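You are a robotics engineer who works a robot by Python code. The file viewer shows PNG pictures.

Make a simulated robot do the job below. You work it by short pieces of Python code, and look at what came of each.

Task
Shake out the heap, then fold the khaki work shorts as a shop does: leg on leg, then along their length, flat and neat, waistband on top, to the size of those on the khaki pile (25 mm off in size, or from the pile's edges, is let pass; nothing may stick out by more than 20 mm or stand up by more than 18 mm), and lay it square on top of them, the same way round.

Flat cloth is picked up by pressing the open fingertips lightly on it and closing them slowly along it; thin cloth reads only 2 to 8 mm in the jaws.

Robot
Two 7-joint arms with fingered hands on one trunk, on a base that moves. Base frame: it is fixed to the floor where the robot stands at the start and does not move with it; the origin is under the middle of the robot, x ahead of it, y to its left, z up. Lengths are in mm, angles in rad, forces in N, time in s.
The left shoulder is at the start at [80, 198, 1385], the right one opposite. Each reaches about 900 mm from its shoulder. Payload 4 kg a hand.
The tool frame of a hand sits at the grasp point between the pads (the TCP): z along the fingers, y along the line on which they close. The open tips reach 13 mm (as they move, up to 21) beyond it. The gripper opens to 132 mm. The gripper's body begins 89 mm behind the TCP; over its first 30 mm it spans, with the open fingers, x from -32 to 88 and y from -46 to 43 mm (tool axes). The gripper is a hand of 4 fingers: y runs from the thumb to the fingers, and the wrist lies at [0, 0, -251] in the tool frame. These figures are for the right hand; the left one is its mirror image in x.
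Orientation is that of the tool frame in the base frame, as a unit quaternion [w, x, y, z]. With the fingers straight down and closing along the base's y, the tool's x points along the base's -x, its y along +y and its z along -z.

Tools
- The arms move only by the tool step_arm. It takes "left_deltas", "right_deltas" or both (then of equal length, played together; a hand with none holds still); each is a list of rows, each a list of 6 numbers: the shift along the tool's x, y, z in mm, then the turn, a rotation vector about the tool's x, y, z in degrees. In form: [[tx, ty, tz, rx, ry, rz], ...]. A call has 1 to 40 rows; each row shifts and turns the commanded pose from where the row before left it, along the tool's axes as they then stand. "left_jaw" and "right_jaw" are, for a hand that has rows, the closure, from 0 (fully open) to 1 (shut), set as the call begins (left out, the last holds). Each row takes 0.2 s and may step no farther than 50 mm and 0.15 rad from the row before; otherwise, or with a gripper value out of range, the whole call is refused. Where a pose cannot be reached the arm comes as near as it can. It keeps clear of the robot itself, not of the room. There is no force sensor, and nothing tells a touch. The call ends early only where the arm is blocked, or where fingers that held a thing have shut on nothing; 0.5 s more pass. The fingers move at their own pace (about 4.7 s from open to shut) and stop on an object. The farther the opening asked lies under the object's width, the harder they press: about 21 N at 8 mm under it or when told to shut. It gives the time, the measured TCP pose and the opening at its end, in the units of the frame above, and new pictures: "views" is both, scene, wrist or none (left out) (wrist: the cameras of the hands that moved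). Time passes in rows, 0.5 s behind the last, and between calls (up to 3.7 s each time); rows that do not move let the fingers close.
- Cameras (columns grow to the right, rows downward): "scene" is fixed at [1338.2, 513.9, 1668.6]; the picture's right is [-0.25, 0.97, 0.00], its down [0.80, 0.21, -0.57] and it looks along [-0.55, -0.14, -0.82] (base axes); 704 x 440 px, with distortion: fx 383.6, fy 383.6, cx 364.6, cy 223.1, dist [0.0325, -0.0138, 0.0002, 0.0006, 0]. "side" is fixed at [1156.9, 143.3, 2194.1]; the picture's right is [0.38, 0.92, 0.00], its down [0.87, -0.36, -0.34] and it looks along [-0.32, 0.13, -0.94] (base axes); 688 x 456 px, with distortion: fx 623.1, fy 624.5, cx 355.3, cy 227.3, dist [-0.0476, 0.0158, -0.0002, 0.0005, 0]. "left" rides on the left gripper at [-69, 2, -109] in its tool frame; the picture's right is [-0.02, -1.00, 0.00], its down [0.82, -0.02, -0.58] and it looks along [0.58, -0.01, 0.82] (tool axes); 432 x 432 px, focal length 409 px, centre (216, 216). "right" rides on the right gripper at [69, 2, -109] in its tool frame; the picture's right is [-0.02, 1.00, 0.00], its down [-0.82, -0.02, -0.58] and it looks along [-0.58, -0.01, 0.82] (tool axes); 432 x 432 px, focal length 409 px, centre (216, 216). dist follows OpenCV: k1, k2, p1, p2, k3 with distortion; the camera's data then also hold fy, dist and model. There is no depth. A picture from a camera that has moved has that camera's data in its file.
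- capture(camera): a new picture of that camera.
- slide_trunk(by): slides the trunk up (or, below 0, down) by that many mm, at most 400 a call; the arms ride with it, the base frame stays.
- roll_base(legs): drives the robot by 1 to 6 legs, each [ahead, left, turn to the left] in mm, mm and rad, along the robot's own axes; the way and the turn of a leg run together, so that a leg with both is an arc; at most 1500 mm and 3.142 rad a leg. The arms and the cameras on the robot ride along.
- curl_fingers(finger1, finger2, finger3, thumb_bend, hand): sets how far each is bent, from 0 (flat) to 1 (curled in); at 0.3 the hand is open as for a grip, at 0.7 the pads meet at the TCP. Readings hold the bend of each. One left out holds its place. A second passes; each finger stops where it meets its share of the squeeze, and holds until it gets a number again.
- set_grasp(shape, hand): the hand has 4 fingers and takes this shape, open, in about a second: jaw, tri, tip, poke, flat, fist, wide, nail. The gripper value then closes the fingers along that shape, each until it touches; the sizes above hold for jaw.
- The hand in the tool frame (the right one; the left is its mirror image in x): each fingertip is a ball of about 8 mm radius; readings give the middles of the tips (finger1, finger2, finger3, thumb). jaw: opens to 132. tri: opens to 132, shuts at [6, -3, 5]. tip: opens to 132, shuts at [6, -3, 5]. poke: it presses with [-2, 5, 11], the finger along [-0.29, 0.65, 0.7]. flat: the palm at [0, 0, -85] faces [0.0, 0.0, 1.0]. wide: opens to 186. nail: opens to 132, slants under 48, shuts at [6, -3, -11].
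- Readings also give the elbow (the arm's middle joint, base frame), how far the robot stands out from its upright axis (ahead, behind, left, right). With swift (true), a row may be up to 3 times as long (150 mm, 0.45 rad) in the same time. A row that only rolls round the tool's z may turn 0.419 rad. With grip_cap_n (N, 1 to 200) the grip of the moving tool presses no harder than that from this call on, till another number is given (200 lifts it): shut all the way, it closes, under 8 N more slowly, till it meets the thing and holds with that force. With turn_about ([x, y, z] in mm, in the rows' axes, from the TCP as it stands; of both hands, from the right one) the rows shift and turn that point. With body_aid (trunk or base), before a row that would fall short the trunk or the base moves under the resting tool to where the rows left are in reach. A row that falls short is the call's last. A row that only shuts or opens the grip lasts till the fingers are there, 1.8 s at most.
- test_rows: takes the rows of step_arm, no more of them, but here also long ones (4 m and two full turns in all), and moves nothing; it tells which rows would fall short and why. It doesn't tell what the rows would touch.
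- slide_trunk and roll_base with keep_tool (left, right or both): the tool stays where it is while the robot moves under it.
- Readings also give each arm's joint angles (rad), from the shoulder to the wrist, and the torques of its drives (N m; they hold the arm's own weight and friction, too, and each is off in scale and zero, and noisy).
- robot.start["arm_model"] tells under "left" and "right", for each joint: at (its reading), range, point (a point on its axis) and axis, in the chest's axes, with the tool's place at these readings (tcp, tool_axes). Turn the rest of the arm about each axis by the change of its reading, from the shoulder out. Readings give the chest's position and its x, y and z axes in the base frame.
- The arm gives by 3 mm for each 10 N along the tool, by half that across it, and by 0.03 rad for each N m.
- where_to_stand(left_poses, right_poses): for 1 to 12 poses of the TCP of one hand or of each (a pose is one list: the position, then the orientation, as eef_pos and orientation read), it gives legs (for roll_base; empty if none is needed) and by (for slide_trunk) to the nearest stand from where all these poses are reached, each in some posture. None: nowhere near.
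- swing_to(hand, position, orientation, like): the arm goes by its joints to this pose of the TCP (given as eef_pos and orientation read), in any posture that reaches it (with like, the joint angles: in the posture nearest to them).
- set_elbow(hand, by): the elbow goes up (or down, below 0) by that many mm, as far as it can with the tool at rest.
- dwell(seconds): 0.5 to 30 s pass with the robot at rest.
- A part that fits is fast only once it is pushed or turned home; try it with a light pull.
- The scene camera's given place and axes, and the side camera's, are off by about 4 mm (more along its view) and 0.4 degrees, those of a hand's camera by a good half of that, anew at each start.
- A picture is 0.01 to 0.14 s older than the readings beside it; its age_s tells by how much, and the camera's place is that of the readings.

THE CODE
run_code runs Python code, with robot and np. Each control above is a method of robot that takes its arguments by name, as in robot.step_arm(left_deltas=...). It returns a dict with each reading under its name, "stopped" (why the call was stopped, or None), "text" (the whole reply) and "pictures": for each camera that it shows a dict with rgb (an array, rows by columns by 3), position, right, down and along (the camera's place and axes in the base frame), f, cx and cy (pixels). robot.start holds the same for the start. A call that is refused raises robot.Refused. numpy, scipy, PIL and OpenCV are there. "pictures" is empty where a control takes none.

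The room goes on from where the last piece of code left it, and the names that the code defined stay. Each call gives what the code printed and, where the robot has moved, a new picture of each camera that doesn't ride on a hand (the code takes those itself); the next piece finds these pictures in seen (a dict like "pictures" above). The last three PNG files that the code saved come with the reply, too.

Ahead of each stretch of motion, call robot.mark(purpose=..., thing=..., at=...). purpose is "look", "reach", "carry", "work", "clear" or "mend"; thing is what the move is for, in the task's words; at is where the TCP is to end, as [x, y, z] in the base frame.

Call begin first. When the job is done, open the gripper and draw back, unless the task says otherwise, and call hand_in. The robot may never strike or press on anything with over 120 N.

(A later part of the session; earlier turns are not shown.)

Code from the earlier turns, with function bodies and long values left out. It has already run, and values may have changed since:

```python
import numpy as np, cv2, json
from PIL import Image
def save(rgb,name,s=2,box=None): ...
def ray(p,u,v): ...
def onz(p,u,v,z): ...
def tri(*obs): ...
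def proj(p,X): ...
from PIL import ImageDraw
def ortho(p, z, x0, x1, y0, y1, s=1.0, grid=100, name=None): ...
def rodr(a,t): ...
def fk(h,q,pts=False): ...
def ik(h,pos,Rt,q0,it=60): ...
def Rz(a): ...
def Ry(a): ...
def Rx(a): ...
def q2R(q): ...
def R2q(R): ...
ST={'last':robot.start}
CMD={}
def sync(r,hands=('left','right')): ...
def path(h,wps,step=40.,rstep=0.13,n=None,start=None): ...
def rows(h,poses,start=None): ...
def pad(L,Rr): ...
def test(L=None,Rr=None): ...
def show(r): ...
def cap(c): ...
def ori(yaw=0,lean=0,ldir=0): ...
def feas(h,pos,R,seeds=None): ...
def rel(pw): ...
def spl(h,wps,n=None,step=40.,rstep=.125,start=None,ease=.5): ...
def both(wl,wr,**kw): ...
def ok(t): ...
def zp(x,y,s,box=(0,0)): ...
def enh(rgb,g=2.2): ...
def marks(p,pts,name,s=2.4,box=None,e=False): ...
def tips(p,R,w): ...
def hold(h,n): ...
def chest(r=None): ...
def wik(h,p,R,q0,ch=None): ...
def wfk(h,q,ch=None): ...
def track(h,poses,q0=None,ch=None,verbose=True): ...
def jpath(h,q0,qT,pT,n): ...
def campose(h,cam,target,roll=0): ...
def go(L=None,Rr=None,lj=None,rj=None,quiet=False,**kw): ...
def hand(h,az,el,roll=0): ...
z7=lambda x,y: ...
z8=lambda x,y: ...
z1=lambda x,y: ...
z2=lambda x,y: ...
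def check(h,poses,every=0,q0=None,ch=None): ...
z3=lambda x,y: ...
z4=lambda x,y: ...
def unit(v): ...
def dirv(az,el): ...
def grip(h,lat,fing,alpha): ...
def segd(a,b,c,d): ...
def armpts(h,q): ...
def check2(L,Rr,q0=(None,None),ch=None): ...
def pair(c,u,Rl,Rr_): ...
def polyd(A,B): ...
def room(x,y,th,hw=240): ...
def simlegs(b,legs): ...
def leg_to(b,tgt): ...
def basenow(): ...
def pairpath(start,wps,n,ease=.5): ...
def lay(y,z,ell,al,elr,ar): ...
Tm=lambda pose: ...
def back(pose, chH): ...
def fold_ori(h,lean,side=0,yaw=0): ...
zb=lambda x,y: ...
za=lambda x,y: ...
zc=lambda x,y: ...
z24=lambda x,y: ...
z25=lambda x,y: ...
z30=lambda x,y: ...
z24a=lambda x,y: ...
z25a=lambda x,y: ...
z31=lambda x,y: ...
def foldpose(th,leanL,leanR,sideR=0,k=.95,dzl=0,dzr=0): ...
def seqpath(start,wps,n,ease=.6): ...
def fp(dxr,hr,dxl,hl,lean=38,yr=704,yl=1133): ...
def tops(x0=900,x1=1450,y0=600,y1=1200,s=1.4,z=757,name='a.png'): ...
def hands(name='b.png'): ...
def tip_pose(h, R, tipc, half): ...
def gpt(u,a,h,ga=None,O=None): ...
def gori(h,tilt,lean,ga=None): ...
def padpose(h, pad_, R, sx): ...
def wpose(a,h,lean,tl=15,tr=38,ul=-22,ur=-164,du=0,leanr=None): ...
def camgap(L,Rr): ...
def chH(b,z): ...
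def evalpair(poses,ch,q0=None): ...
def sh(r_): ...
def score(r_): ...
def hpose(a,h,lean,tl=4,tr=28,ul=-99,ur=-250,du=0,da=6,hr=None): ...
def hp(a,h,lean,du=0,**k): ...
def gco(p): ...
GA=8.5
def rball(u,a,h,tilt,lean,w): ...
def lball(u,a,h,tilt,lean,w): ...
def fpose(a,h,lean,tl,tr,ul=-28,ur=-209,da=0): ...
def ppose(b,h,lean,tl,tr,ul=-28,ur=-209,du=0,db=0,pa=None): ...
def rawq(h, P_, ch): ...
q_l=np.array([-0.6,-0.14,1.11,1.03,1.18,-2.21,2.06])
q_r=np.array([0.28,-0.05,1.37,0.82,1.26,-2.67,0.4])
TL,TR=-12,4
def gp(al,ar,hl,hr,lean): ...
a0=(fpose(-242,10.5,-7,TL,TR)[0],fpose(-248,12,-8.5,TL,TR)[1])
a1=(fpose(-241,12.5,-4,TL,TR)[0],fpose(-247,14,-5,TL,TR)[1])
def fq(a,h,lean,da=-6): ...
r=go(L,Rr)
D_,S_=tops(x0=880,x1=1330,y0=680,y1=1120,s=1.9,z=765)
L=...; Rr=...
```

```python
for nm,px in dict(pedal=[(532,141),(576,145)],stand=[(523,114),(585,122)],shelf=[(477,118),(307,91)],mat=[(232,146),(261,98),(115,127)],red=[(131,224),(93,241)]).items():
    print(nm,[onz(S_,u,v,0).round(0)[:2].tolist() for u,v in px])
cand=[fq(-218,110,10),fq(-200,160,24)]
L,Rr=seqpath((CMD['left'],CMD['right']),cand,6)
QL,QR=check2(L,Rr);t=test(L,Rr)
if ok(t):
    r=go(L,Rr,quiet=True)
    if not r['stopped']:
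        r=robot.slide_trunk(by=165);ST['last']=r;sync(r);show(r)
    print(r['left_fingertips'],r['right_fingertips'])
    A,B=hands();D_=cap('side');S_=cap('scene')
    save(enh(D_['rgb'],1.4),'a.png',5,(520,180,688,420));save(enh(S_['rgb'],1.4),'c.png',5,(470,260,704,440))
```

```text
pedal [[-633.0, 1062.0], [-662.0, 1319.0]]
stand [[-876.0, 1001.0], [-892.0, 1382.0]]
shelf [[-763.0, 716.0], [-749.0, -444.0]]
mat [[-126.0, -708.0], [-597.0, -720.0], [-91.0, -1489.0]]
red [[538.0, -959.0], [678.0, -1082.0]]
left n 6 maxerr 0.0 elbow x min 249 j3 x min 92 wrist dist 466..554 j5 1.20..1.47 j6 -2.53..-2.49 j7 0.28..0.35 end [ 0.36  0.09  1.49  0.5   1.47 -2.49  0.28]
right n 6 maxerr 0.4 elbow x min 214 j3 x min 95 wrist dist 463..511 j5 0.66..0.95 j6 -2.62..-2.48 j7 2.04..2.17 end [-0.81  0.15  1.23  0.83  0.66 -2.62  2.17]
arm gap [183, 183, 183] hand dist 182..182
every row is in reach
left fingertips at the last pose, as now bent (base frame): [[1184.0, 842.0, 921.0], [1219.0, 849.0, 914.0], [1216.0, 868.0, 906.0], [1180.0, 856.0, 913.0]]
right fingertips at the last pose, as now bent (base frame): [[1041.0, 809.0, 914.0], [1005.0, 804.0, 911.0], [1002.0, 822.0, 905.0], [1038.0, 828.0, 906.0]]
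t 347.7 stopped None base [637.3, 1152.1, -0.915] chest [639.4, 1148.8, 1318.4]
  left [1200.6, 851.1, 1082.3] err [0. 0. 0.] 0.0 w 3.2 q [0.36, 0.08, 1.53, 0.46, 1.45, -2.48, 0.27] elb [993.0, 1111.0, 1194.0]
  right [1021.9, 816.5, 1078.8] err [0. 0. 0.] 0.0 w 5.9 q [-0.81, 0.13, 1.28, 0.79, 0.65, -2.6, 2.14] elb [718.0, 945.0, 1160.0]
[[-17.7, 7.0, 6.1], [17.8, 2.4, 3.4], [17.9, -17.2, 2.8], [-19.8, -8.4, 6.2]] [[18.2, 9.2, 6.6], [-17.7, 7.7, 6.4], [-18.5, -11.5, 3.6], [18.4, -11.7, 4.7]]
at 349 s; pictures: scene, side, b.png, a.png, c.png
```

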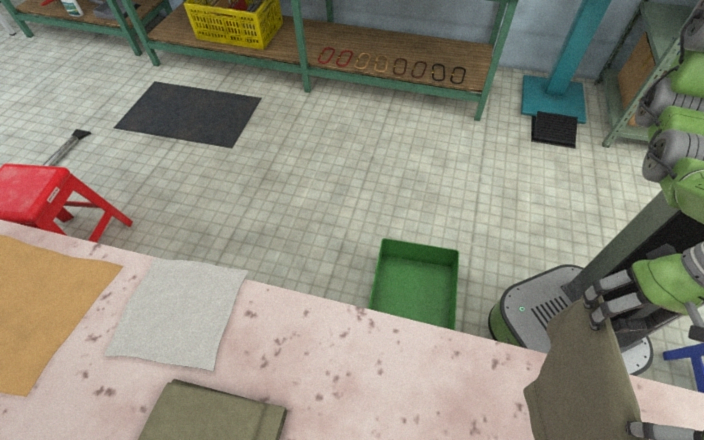

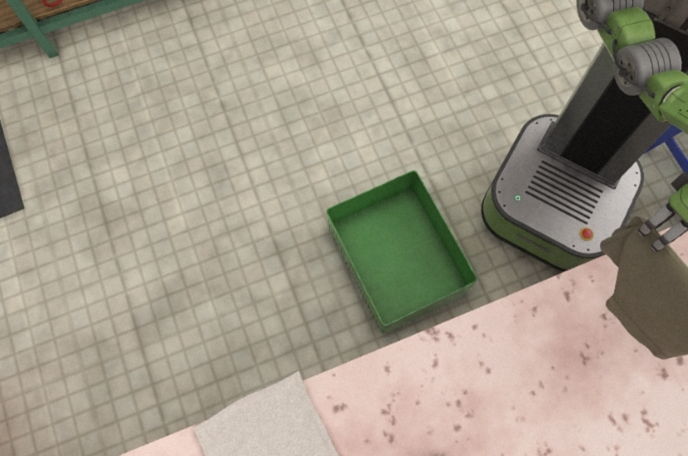

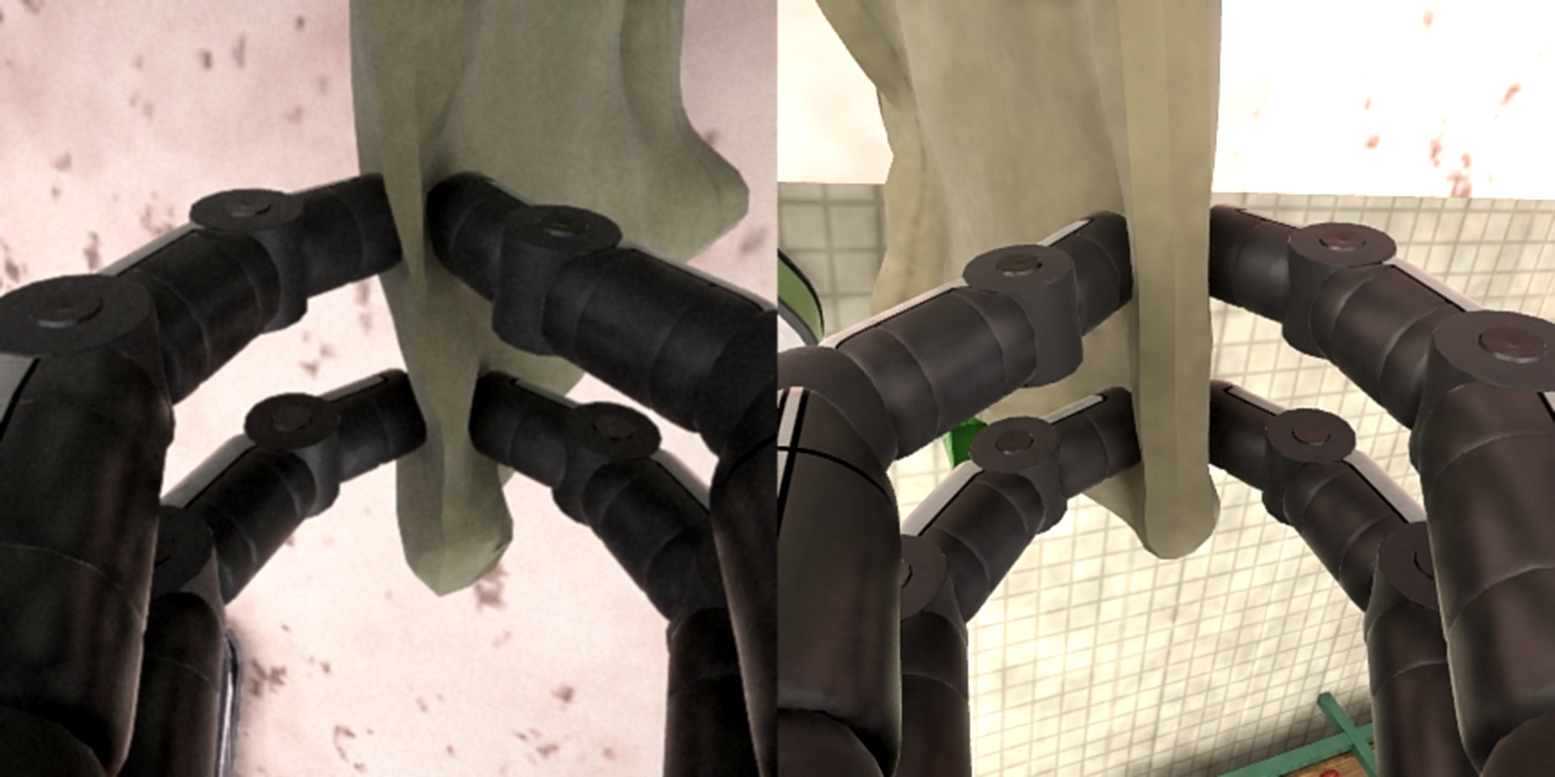

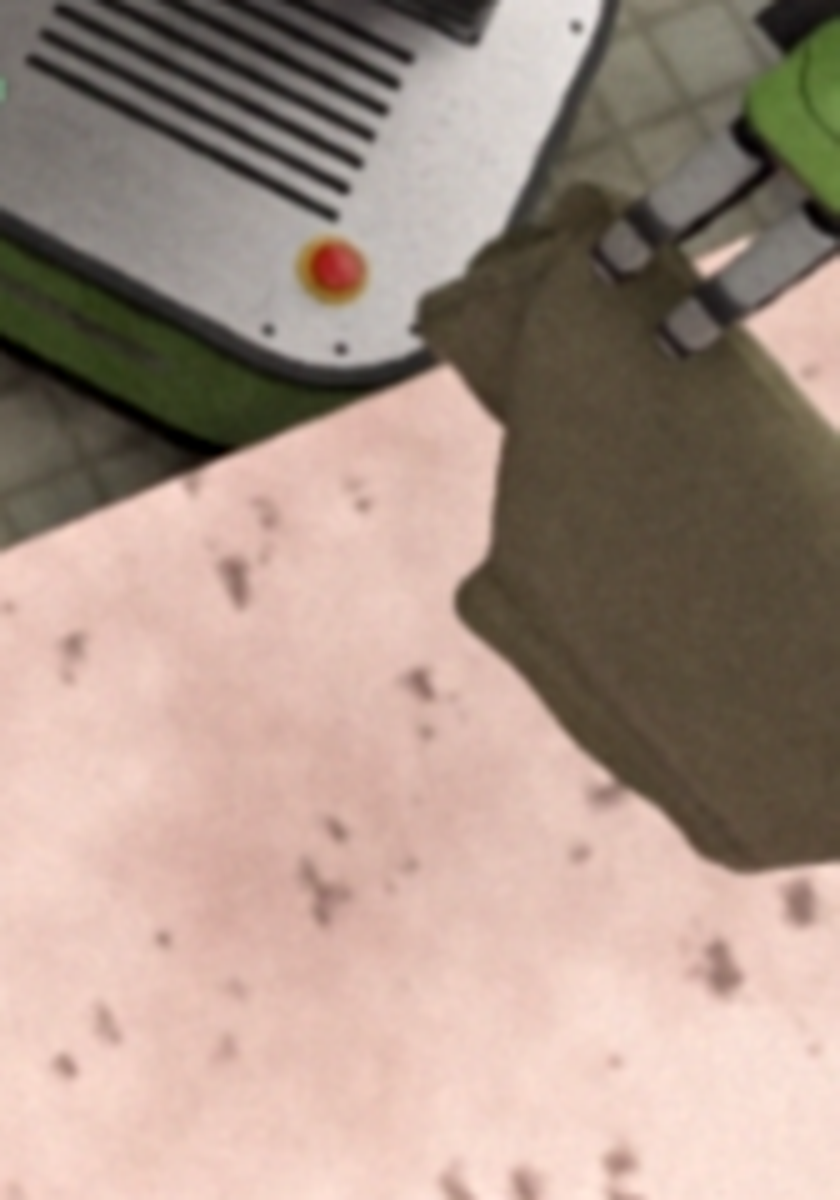

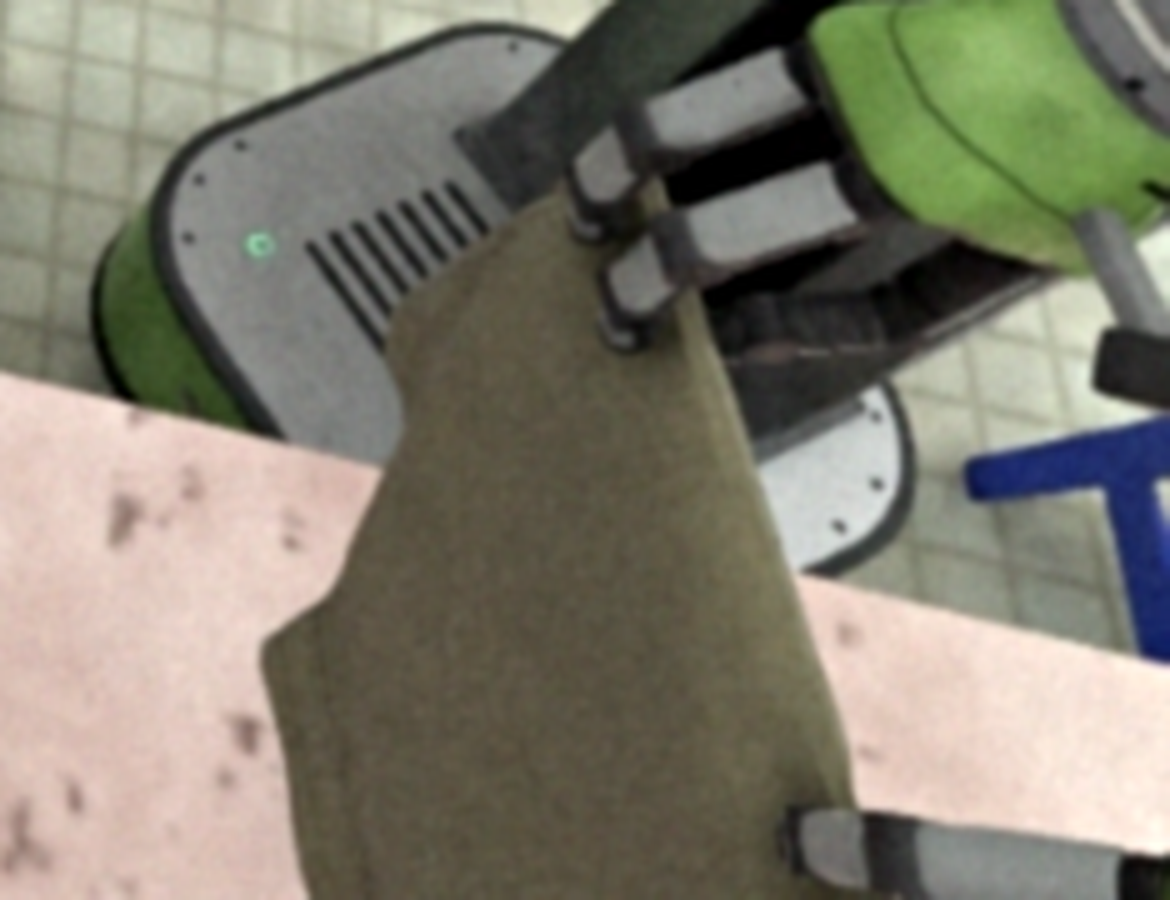

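```python
sd=lambda x,y:(D_,*zp(x,y,5,(520,180)));sc=lambda x,y:(S_,*zp(x,y,5,(470,260)))
print('waist near corner',tri(sd(457,600),sc(263,655)))
print('band seam',tri(sd(493,555),sc(328,598)))
print('hem corner',tri(sd(422,305),sc(392,320)),tri(sd(422,305),sc(388,345)))
print('crest end',tri(sd(590,185),(B,*zp(1170-777.6,556,1.8))))
pl=CMD['left'][0]+CMD['left'][1]@np.array([18,0,5.]);pr=CMD['right'][0]+CMD['right'][1]@np.array([-18,0,5.]);print(pl.round(),pr.round())
def onplane(p,u,v,P0,n):
    o,r_=ray(p,u,v);return o+r_*((P0-o)@n)/(r_@n)
n=Rz(GA)@np.array([0,1.,0])
for off in (-15,0,15):
    print(off,[onplane(*sd(x,y),pr+n*off,n).round().tolist() for x,y in[(457,600),(600,760),(740,872),(422,305)]])
# rectified view of the hanging face
def face(p,P0,ux,w0,w1,z0,z1,s=2):
    uu=w0+(np.arange(int((w1-w0)*s))+.5)/s;zz=z1-(np.arange(int((z1-z0)*s))+.5)/s
    Zg,Ug=np.meshgrid(zz,uu,indexing='ij');P_=P0[None,:]*[1,1,0]+Ug.ravel()[:,None]*ux+Zg.ravel()[:,None]*np.array([0,0,1.])
    uv,dep=proj(p,P_);m=np.clip(uv,-2000,3000).reshape(*Zg.shape,2).astype(np.float32)
    I=Image.fromarray(cv2.remap(p['rgb'],m[...,0],m[...,1],cv2.INTER_CUBIC));d=ImageDraw.Draw(I,'RGBA')
    for z in range(int(np.ceil(z0/50))*50,int(z1),50): d.line([(0,(z1-z)*s),(I.width,(z1-z)*s)],fill=(0,0,255,70));d.text((2,(z1-z)*s-11),str(z),fill=(0,0,255,255))
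    for u in range(int(np.ceil(w0/50))*50,int(w1),50): d.line([((u-w0)*s,0),((u-w0)*s,I.height)],fill=(0,0,255,70));d.text(((u-w0)*s+2,2),str(u),fill=(255,0,0,255))
    return np.array(I)
ux=Rz(GA)@np.array([1.,0,0]);P0=pl+ux*28
Image.fromarray(np.hstack([face(p,P0-n*5,ux,-340,40,760,1130) for p in (D_,S_)])).save('a.png')
```

```text
waist near corner (array([1084.9,  793.7,  818.2]), [11.2, 11.2])
band seam (array([1073.5,  799.5,  865.7]), [7.1, 7.1])
hem corner (array([963.4, 815.2, 892.3]), [6.8, 6.8]) (array([960.8, 826.2, 865.8]), [9.5, 9.5])
crest end (array([ 972.3,  809.7, 1079.1]), [1.1, 1.1])
[1217.  850. 1074.] [1005.  811. 1073.]
-15 [[1078.0, 807.0, 812.0], [1167.0, 820.0, 831.0], [1232.0, 830.0, 874.0], [970.0, 791.0, 953.0]]
0 [[1077.0, 822.0, 781.0], [1168.0, 836.0, 801.0], [1233.0, 845.0, 844.0], [965.0, 805.0, 925.0]]
15 [[1075.0, 837.0, 750.0], [1168.0, 851.0, 770.0], [1235.0, 861.0, 814.0], [961.0, 820.0, 897.0]]
at 349 s; pictures: a.png
```

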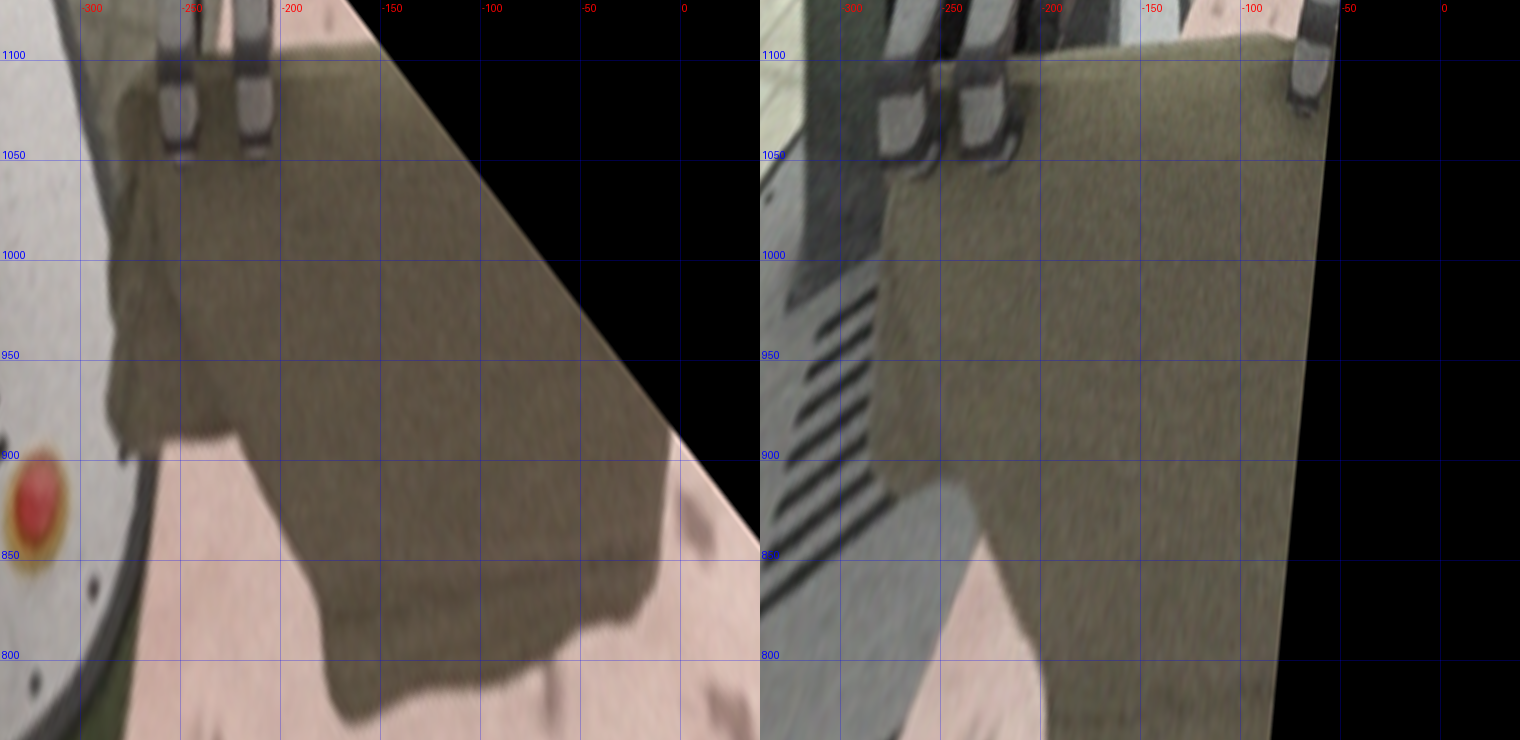

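```python
D_=cap('side');S_=cap('scene');A,B=hands()
save(enh(D_['rgb'],1.4),'a.png',5,(520,180,688,420));save(enh(S_['rgb'],1.4),'c.png',5,(470,260,704,440))
```

```text
at 353 s; pictures: b.png, a.png, c.png
```

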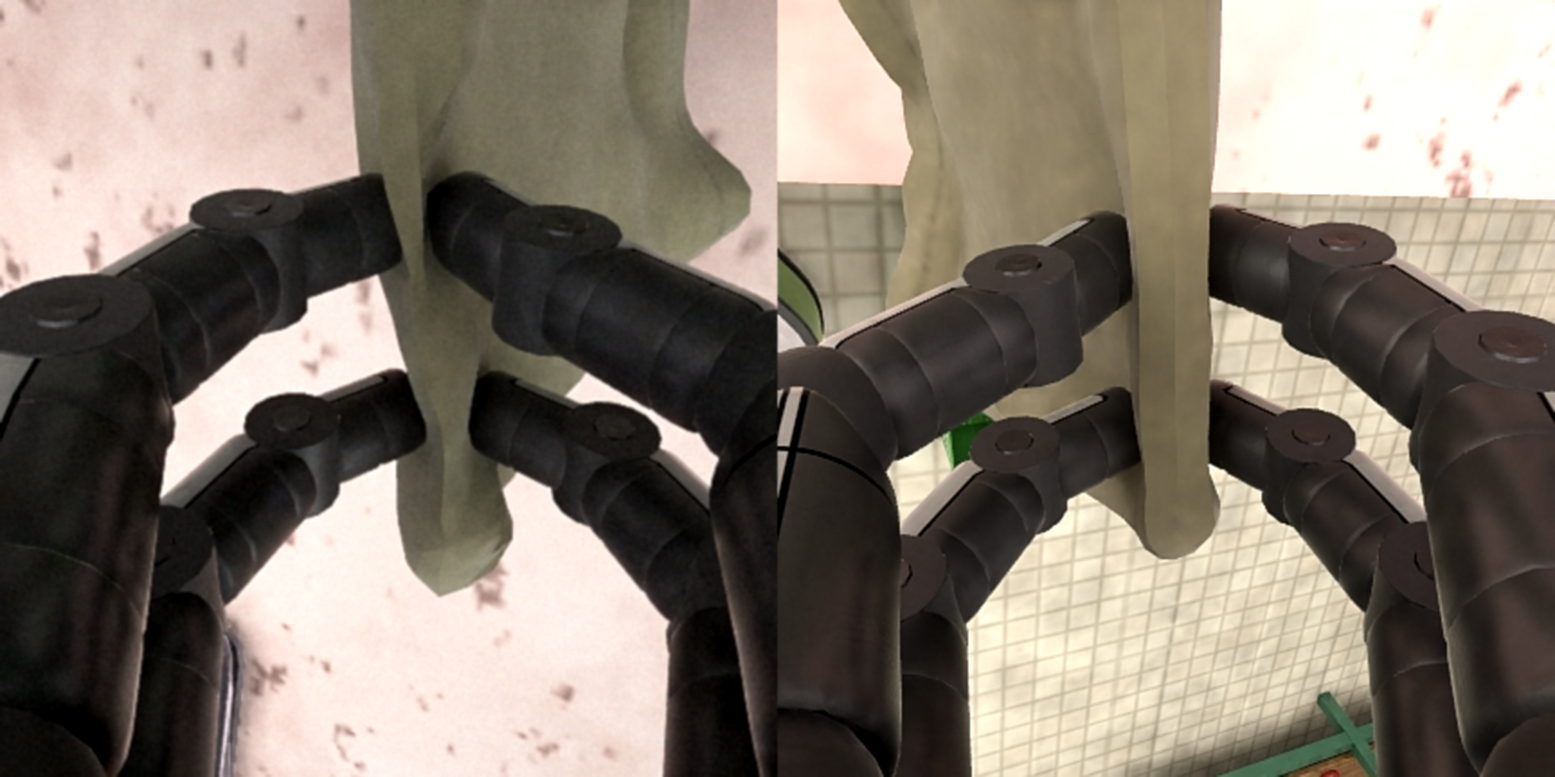

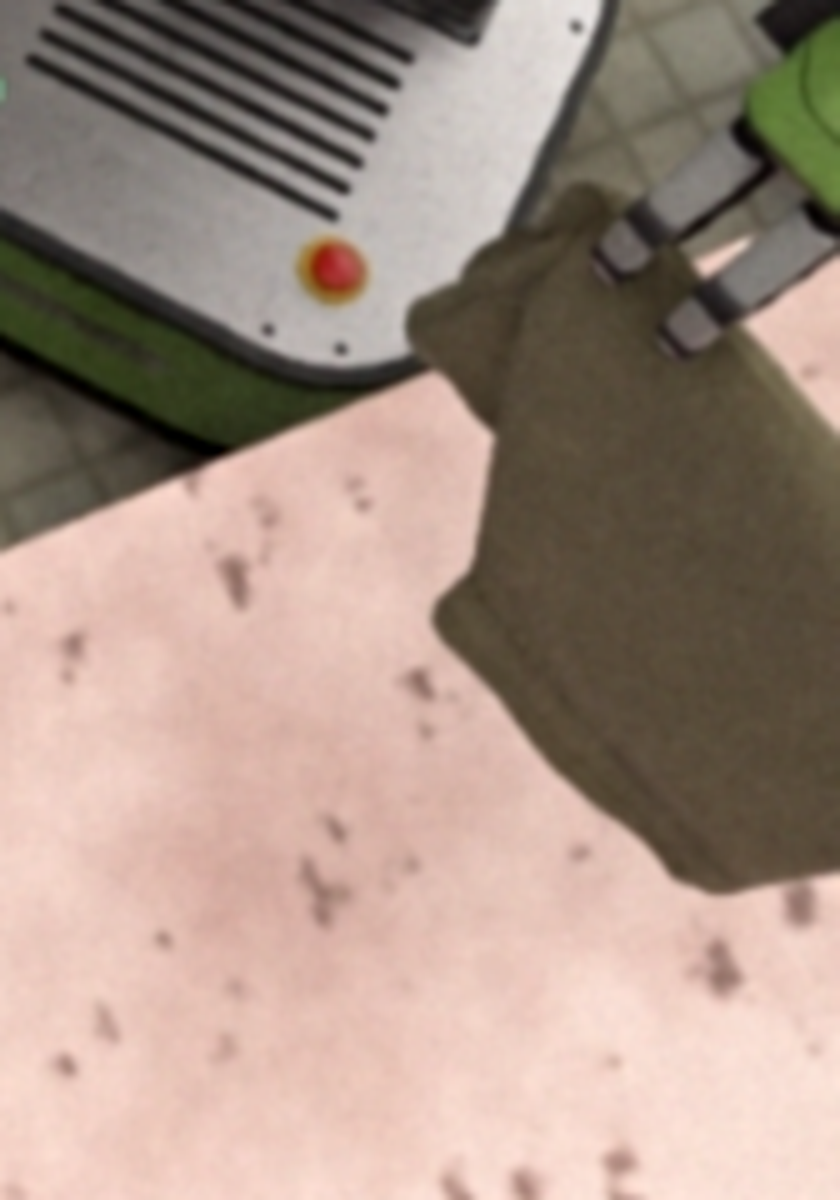

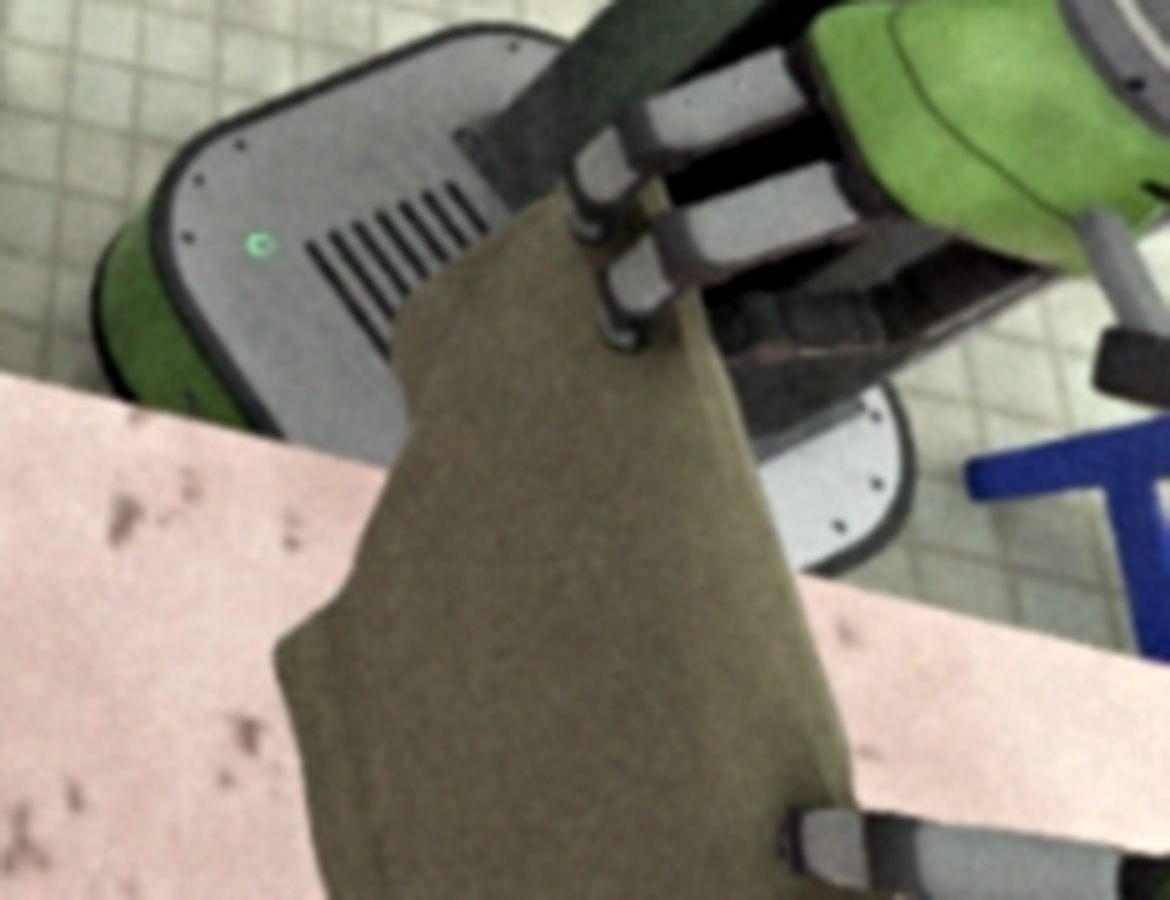

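```python
print('waist near corner',tri(sd(434,617),sc(275,653)))
print('band seam',tri(sd(474,570),sc(338,596)))
print('hem corner',tri(sd(409,325),sc(394,335)),tri(sd(412,305),sc(396,315)))
print('leg inner lobe',tri((A,*zp(750,200,1.8)),sd(700,700)))
print([ (Rz(-GA)@(onplane(*sd(x,y),pr+n*-25,n)-P0)).round().tolist() for x,y in[(434,617),(570,780),(680,882),(725,893),(840,872)]])
print((Rz(-GA)@(tri(sd(434,617),sc(275,653))[0]-P0)).round(),(Rz(-GA)@(pr-P0)).round())
```

```text
waist near corner (array([1081.7,  798.5,  795.5]), [2.8, 2.8])
band seam (array([1071.9,  801. ,  853.7]), [0.1, 0.1])
hem corner (array([965.2, 817.4, 877.2]), [2.4, 2.4]) (array([959.8, 816.3, 887.1]), [4.3, 4.3])
leg inner lobe (array([1180.6,  909.4,  780.5]), [19.4, 19.4])
[[-171.0, -32.0, -271.0], [-81.0, -32.0, -258.0], [-23.0, -32.0, -231.0], [-13.0, -32.0, -203.0], [-7.0, -32.0, -113.0]]
[-170.  -31. -279.] [-244.   -7.   -1.]
at 353 s; pictures: none, as the robot has not moved
```

```python
b=basenow()
W_=[(330,1105,-22),(50,880,0),(50,220,0),(380,-60,25),(820,-215,57)]
legs=[];bb_=np.array(b)
for x,y,th in W_:
    tg=(x,y,np.radians(th));l_=leg_to(bb_,tg);legs.append(l_);print(np.round(l_,2),simlegs(bb_,[l_]));bb_=np.array(tg)
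print(simlegs(b,legs))
for z in (1260,1318):
  for bs in [(820,-215,57),(850,-215,57),(860,-230,60)]:
    seq=[ppose(345,290,42,TL,TR,db=-6),ppose(230,175,36,TL,TR,db=-6),ppose(120,80,30,TL,TR,db=-6),ppose(22,22,24,TL,TR,db=-6)]
    r_=evalpair(seq,chH(bs,z),q0=(q_l,q_r));print(z,bs,sh(r_),r_['left']['mg'],r_['right']['mg'])
```

```text
[-218.26 -226.64    0.54] (array([ 3.29998e+02,  1.10500e+03, -3.84000e-01]), {'crate': 73, 'leg1': 820, 'leg2': 276, 'rolls': 159, 'stool': 100})
[-233.35 -275.98    0.38] (array([ 49.999, 879.999,  -0.   ]), {'crate': -1, 'leg1': 875, 'leg2': 517, 'rolls': 492, 'stool': 292})
[   0. -660.    0.] (array([ 50., 220.,   0.]), {'crate': 55, 'leg1': 728, 'leg2': 728, 'rolls': 835, 'stool': 543})
[ 263.66 -347.54    0.44] (array([380.002, -60.001,   0.436]), {'crate': -1, 'leg1': 386, 'leg2': 708, 'rolls': 961, 'stool': 1163})
[ 233.4  -410.97    0.56] (array([ 820.004, -215.001,    0.995]), {'crate': 108, 'leg1': 93, 'leg2': 677, 'rolls': 946, 'stool': 1341})
(array([ 820.002, -215.004,    0.995]), {'crate': -1, 'leg1': 93, 'leg2': 276, 'rolls': 159, 'stool': 100})
1260 (820, -215, 57) l e0 elb205 wd(571, 591) r e47 elb353 wd(633, 646) gap 178 0.68 0.02
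1260 (850, -215, 57) l e0 elb189 wd(543, 565) r e0 elb231 wd(534, 632) gap 108 0.81 0.41
1260 (860, -230, 60) l e0 elb187 wd(548, 574) r e0 elb220 wd(526, 627) gap 113 0.78 0.44
1318 (820, -215, 57) l e0 elb209 wd(584, 615) r e32 elb346 wd(633, 645) gap 179 0.61 0.02
1318 (850, -215, 57) l e0 elb190 wd(556, 589) r e0 elb230 wd(561, 635) gap 107 0.76 0.41
1318 (860, -230, 60) l e0 elb188 wd(562, 588) r e0 elb219 wd(554, 630) gap 111 0.77 0.45
at 353 s; pictures: none, as the robot has not moved
```

```python
W_=[(200,1090,-12),(40,980,0),(40,110,0),(380,-110,25),(860,-218,60)]
legs=[];bb_=np.array(b)
for x,y,th in W_:
    tg=(x,y,np.radians(th));l_=leg_to(bb_,tg);legs.append(l_);print(np.round(l_,2),simlegs(bb_,[l_]));bb_=np.array(tg)
for z in (1260,1318):
  for bs in [(860,-218,60),(845,-230,60),(870,-205,60)]:
    seq=[ppose(345,290,46,-17,0,db=-6),ppose(230,175,38,-17,0,db=-6),ppose(120,80,30,-17,0,db=-6),ppose(22,22,24,-17,0,db=-6)]
    r_=evalpair(seq,chH(bs,z),q0=(q_l,q_r));print(z,bs,sh(r_),r_['left']['mg'],r_['right']['mg'])
```

```text
[-343.31 -292.66    0.71] (array([ 1.999940e+02,  1.089999e+03, -2.090000e-01]), {'crate': 89, 'leg1': 822, 'leg2': 279, 'rolls': 162, 'stool': 90})
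[-147.9  -126.35    0.21] (array([ 40., 980.,   0.]), {'crate': 59, 'leg1': 935, 'leg2': 623, 'rolls': 646, 'stool': 323})
[   0. -870.    0.] (array([ 40., 110.,   0.]), {'crate': 65, 'leg1': 738, 'leg2': 738, 'rolls': 845, 'stool': 464})
[ 286.59 -290.67    0.44] (array([ 380.002, -110.001,    0.436]), {'crate': 48, 'leg1': 408, 'leg2': 743, 'rolls': 999, 'stool': 1272})
[ 285.35 -410.26    0.61] (array([ 860.005, -218.001,    1.047]), {'crate': 158, 'leg1': 75, 'leg2': 675, 'rolls': 944, 'stool': 1391})
1260 (860, -218, 60) l e0 elb173 wd(524, 544) r e0 elb203 wd(506, 596) gap 116 0.82 0.63
1260 (845, -230, 60) l e0 elb184 wd(542, 563) r e0 elb218 wd(523, 614) gap 117 0.84 0.54
1260 (870, -205, 60) l e0 elb164 wd(511, 535) r e0 elb190 wd(493, 579) gap 113 0.8 0.69
1318 (860, -218, 60) l e0 elb172 wd(539, 571) r e0 elb200 wd(534, 600) gap 112 0.82 0.65
1318 (845, -230, 60) l e0 elb185 wd(556, 584) r e0 elb216 wd(550, 619) gap 115 0.8 0.55
1318 (870, -205, 60) l e0 elb163 wd(526, 562) r e0 elb187 wd(522, 584) gap 108 0.8 0.72
at 353 s; pictures: none, as the robot has not moved
```

```python
robot.mark(purpose='carry',thing='khaki work shorts',at=ppose(22,22,24,-17,0)[0][0].round().tolist())
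W_=[(190,1092,-12),(25,975,0),(25,110,0)]
legs=[];bb_=np.array(basenow())
for x,y,th in W_:
    tg=(x,y,np.radians(th));legs.append(leg_to(bb_,tg));bb_=np.array(tg)
print(simlegs(basenow(),legs))
r=robot.roll_base(legs=legs);ST['last']=r;sync(r);show(r)
print(r['left_fingertips'],r['right_fingertips'])
```

```text
(array([ 24.994, 109.999,   0.   ]), {'crate': 65, 'leg1': 753, 'leg2': 280, 'rolls': 162, 'stool': 89})
t 360.6 stopped None base [0.0, 114.7, -0.011] chest [6.1, 110.8, 1318.4]
  left [586.0, 371.9, 1084.1] err [0. 0. 0.] 0.0 w 3.0 q [0.36, 0.08, 1.53, 0.46, 1.45, -2.48, 0.26] elb [253.0, 370.0, 1194.0]
  right [503.7, 209.5, 1078.9] err [0. 0. 0.] 0.0 w 5.9 q [-0.81, 0.13, 1.28, 0.79, 0.64, -2.59, 2.14] elb [215.0, 52.0, 1160.0]
[[-17.7, 7.0, 6.1], [17.8, 2.4, 3.4], [17.9, -17.2, 2.8], [-19.8, -8.4, 6.2]] [[18.2, 9.2, 6.6], [-17.7, 7.7, 6.4], [-18.5, -11.5, 3.6], [19.6, -10.9, 5.7]]
at 361 s; pictures: scene, side
```

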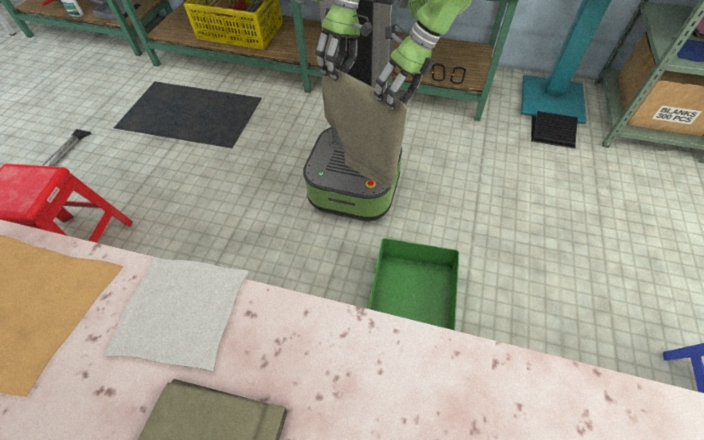

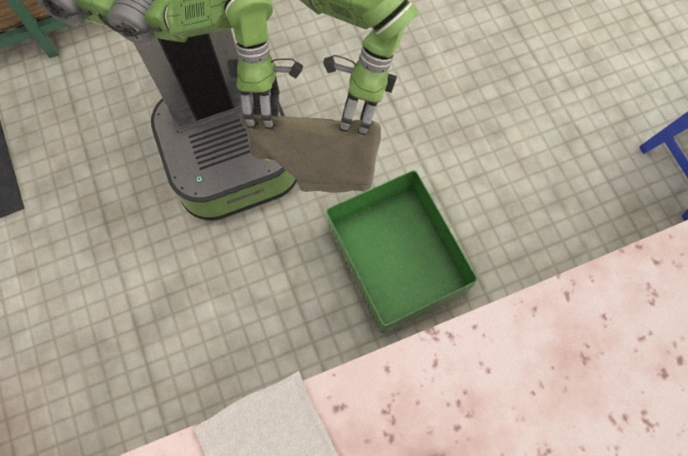

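```python
D_=cap('side');S_=cap('scene')
pl=CMD['left'][0]+CMD['left'][1]@np.array([18,0,5.]);pr=CMD['right'][0]+CMD['right'][1]@np.array([-18,0,5.])
ux=-CMD['right'][1][:,0]*-1;ux=unit([ux[0],ux[1],0]);n=np.array([-ux[1],ux[0],0]);P0=pl+ux*28
print(pl.round(),pr.round(),ux.round(2),((pr-P0)@ux).round(),((pr-P0)@n).round())
Image.fromarray(np.hstack([face(p,P0-n*off,ux,-340,40,760,1130) for p,off in ((D_,20),(S_,20))])).save('a.png')
save(enh(D_['rgb'],1.2),'b.png',7,(230,90,400,210));save(enh(S_['rgb'],1.2),'c.png',8,(305,50,425,200))
```

```text
[ 597.  385. 1076.] [ 497.  193. 1073.] [0.46 0.89 0.  ] -244.0 -0.0
at 364 s; pictures: a.png, b.png, c.png
```

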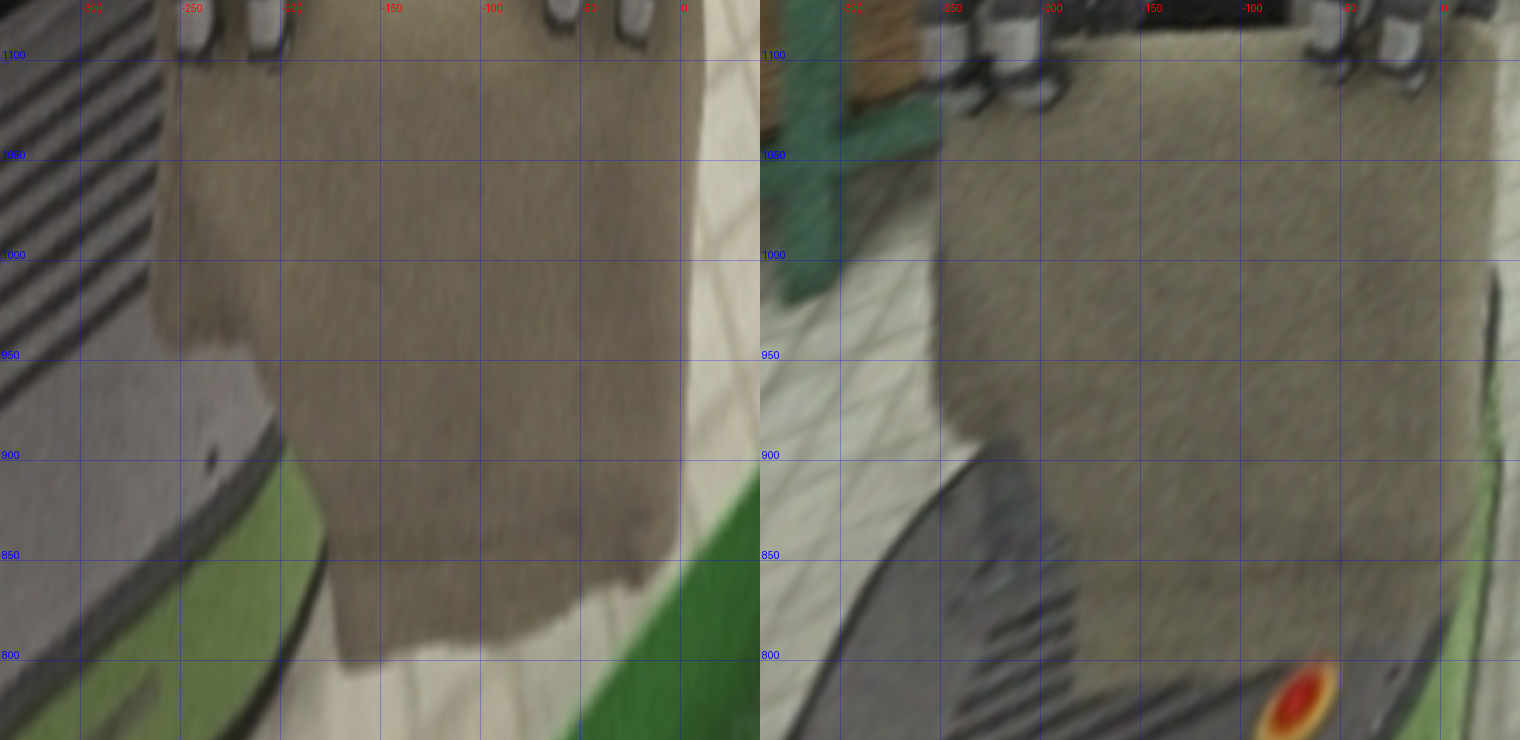

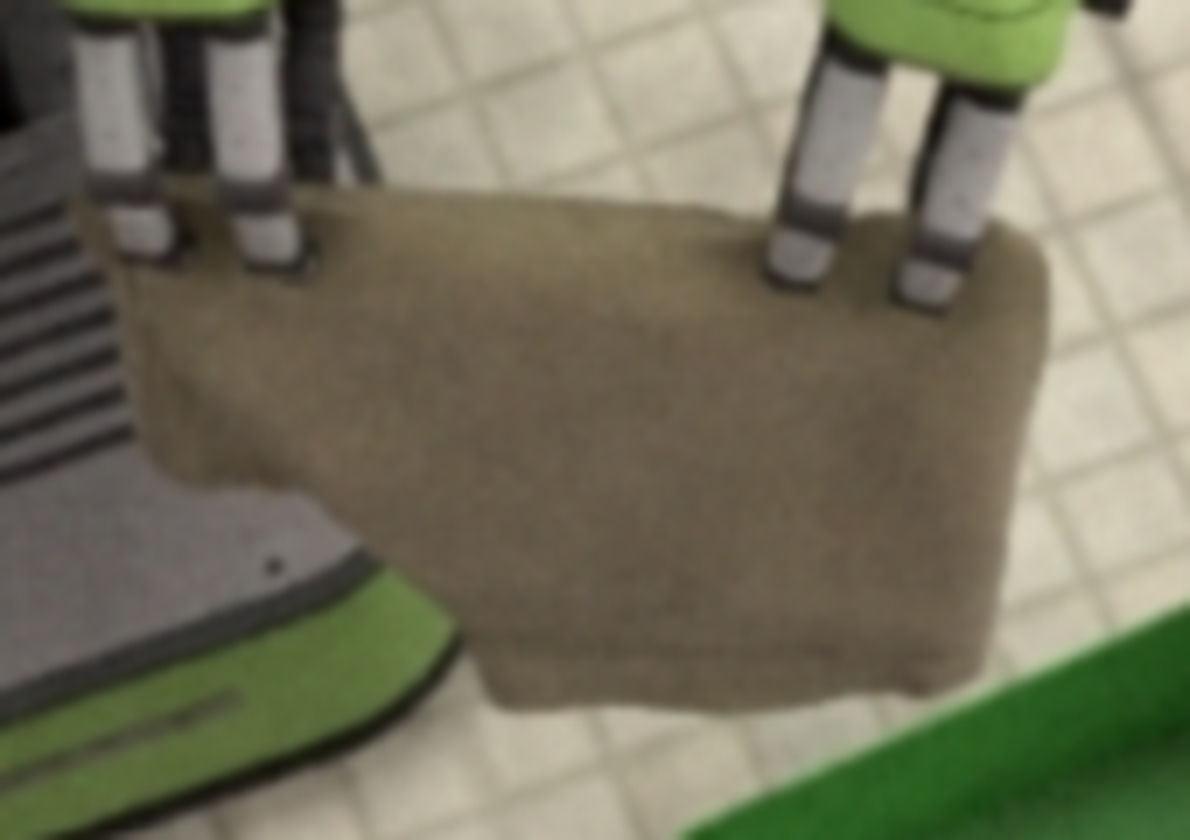

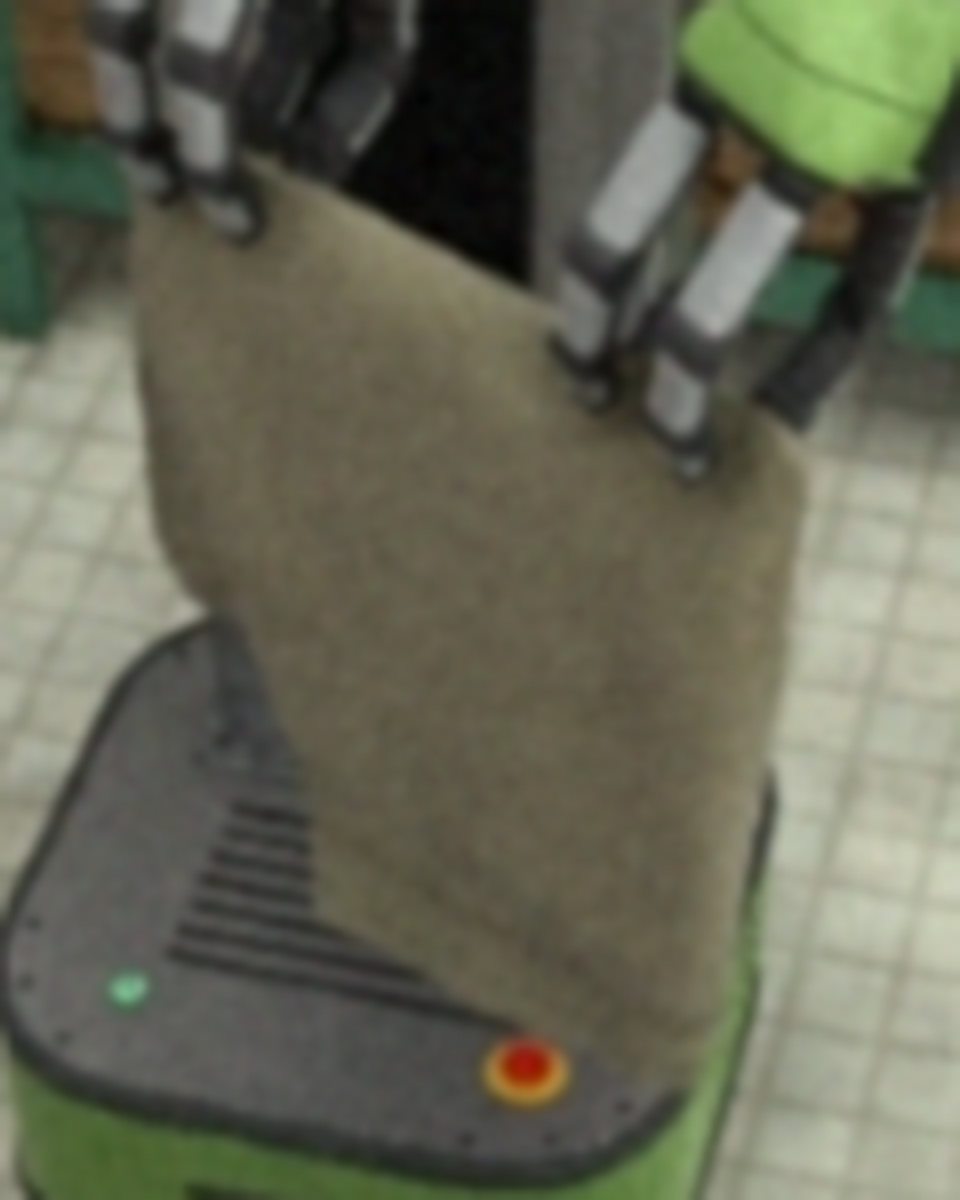

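```python
sd=lambda x,y:(D_,*zp(x,y,7,(230,90)));sc=lambda x,y:(S_,*zp(x,y,8,(305,50)))
for nm,a_,b_ in [('waist outer',(505,710),(318,912)),('band seam',(462,632),(308,822)),('waist spine',(975,685),(700,1080)),('waist spine2',(925,695),(660,1088)),('crest spine',(1040,245),(803,460)),('hem/waist cross',(305,495),(235,615))]:
    P_,e=tri(sd(*a_),sc(*b_));print(nm,P_,e,'u %.0f n %.0f dz %.0f'%((P_-P0)@ux,(P_-P0)@n,P_[2]-1075))
ortho(S_,779,1200,1330,-20,360,3.5,grid=20,name='a.png');
```

```text
waist outer [558.  248.8 804.6] [4.2, 4.2] u -167 n -28 dz -270
band seam [539.1 242.1 833.7] [5.8, 5.8] u -181 n -15 dz -241
waist spine [609.3 405.9 807.3] [0.3, 0.3] u -4 n -1 dz -268
waist spine2 [599.3 390.7 787.9] [1.0, 1.0] u -22 n 1 dz -287
crest spine [ 600.7  421.4 1083.1] [3.5, 3.5] u 6 n 14 dz 8
hem/waist cross [501.8 206.4 895.5] [6.5, 6.5] u -230 n 2 dz -180
at 364 s; pictures: a.png
```

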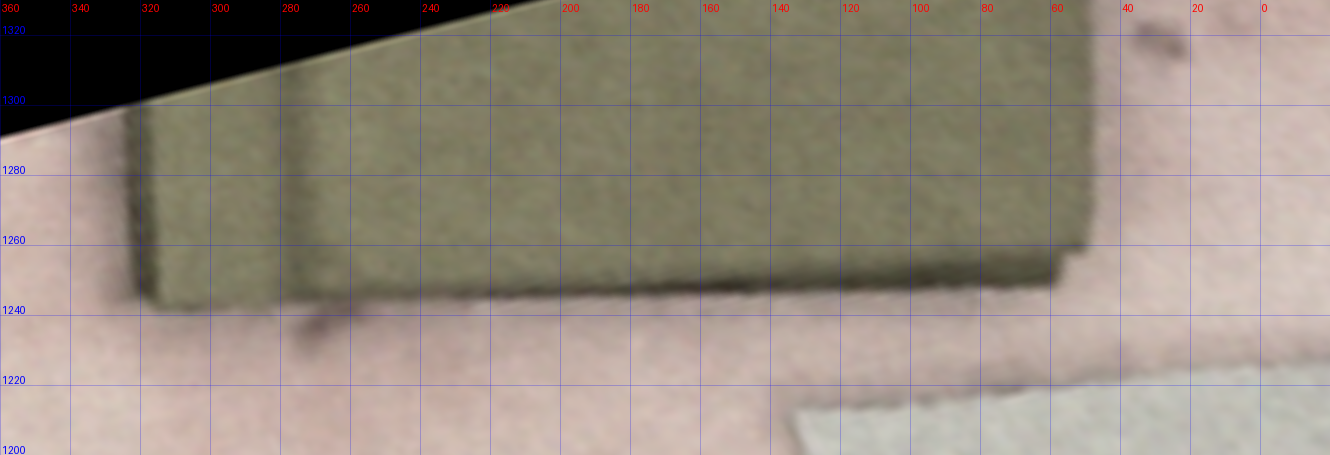

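```python
W_=[(370,-115,25),(860,-218,60)]
legs=[];bb_=np.array(basenow())
for x,y,th in W_:
    tg=(x,y,np.radians(th));legs.append(leg_to(bb_,tg));bb_=np.array(tg)
print(simlegs(basenow(),legs))
r=robot.roll_base(legs=legs);ST['last']=r;sync(r);show(r)
print(r['left_fingertips'],r['right_fingertips'],r['text'][:200])
A,B=hands()
```

```text
(array([ 860.007, -218.002,    1.047]), {'crate': 69, 'leg1': 75, 'leg2': 675, 'rolls': 944, 'stool': 1277})
t 370.1 stopped None base [858.7, -232.0, 1.019] chest [860.6, -229.7, 1318.4]
  left [937.5, 400.8, 1082.8] err [0. 0. 0.] 0.0 w 3.0 q [0.36, 0.08, 1.54, 0.46, 1.45, -2.47, 0.26] elb [768.0, 113.0, 1194.0]
  right [1033.7, 247.2, 1078.2] err [0. 0. 0.] 0.0 w 5.9 q [-0.81, 0.13, 1.28, 0.79, 0.64, -2.59, 2.14] elb [1021.0, -83.0, 1160.0]
[[-17.7, 7.0, 6.1], [17.7, 1.1, 3.8], [17.9, -17.2, 2.8], [-19.8, -8.4, 6.2]] [[18.2, 9.2, 6.6], [-18.2, 6.4, 6.8], [-17.6, -11.9, 4.6], [19.6, -10.9, 5.7]] t: 370.1
left_eef_pos: [937.5, 400.8, 1082.8]
left_orientation: [0.193, 0.508, 0.83, 0.127]
left_width: 3.0
left_shape: jaw
left_bend: [0.71, 0.73, 0.65, 0.7]
left_fingertips: [[-17.7, 7.0, 6.1], [17.
at 371 s; pictures: scene, side, b.png
```

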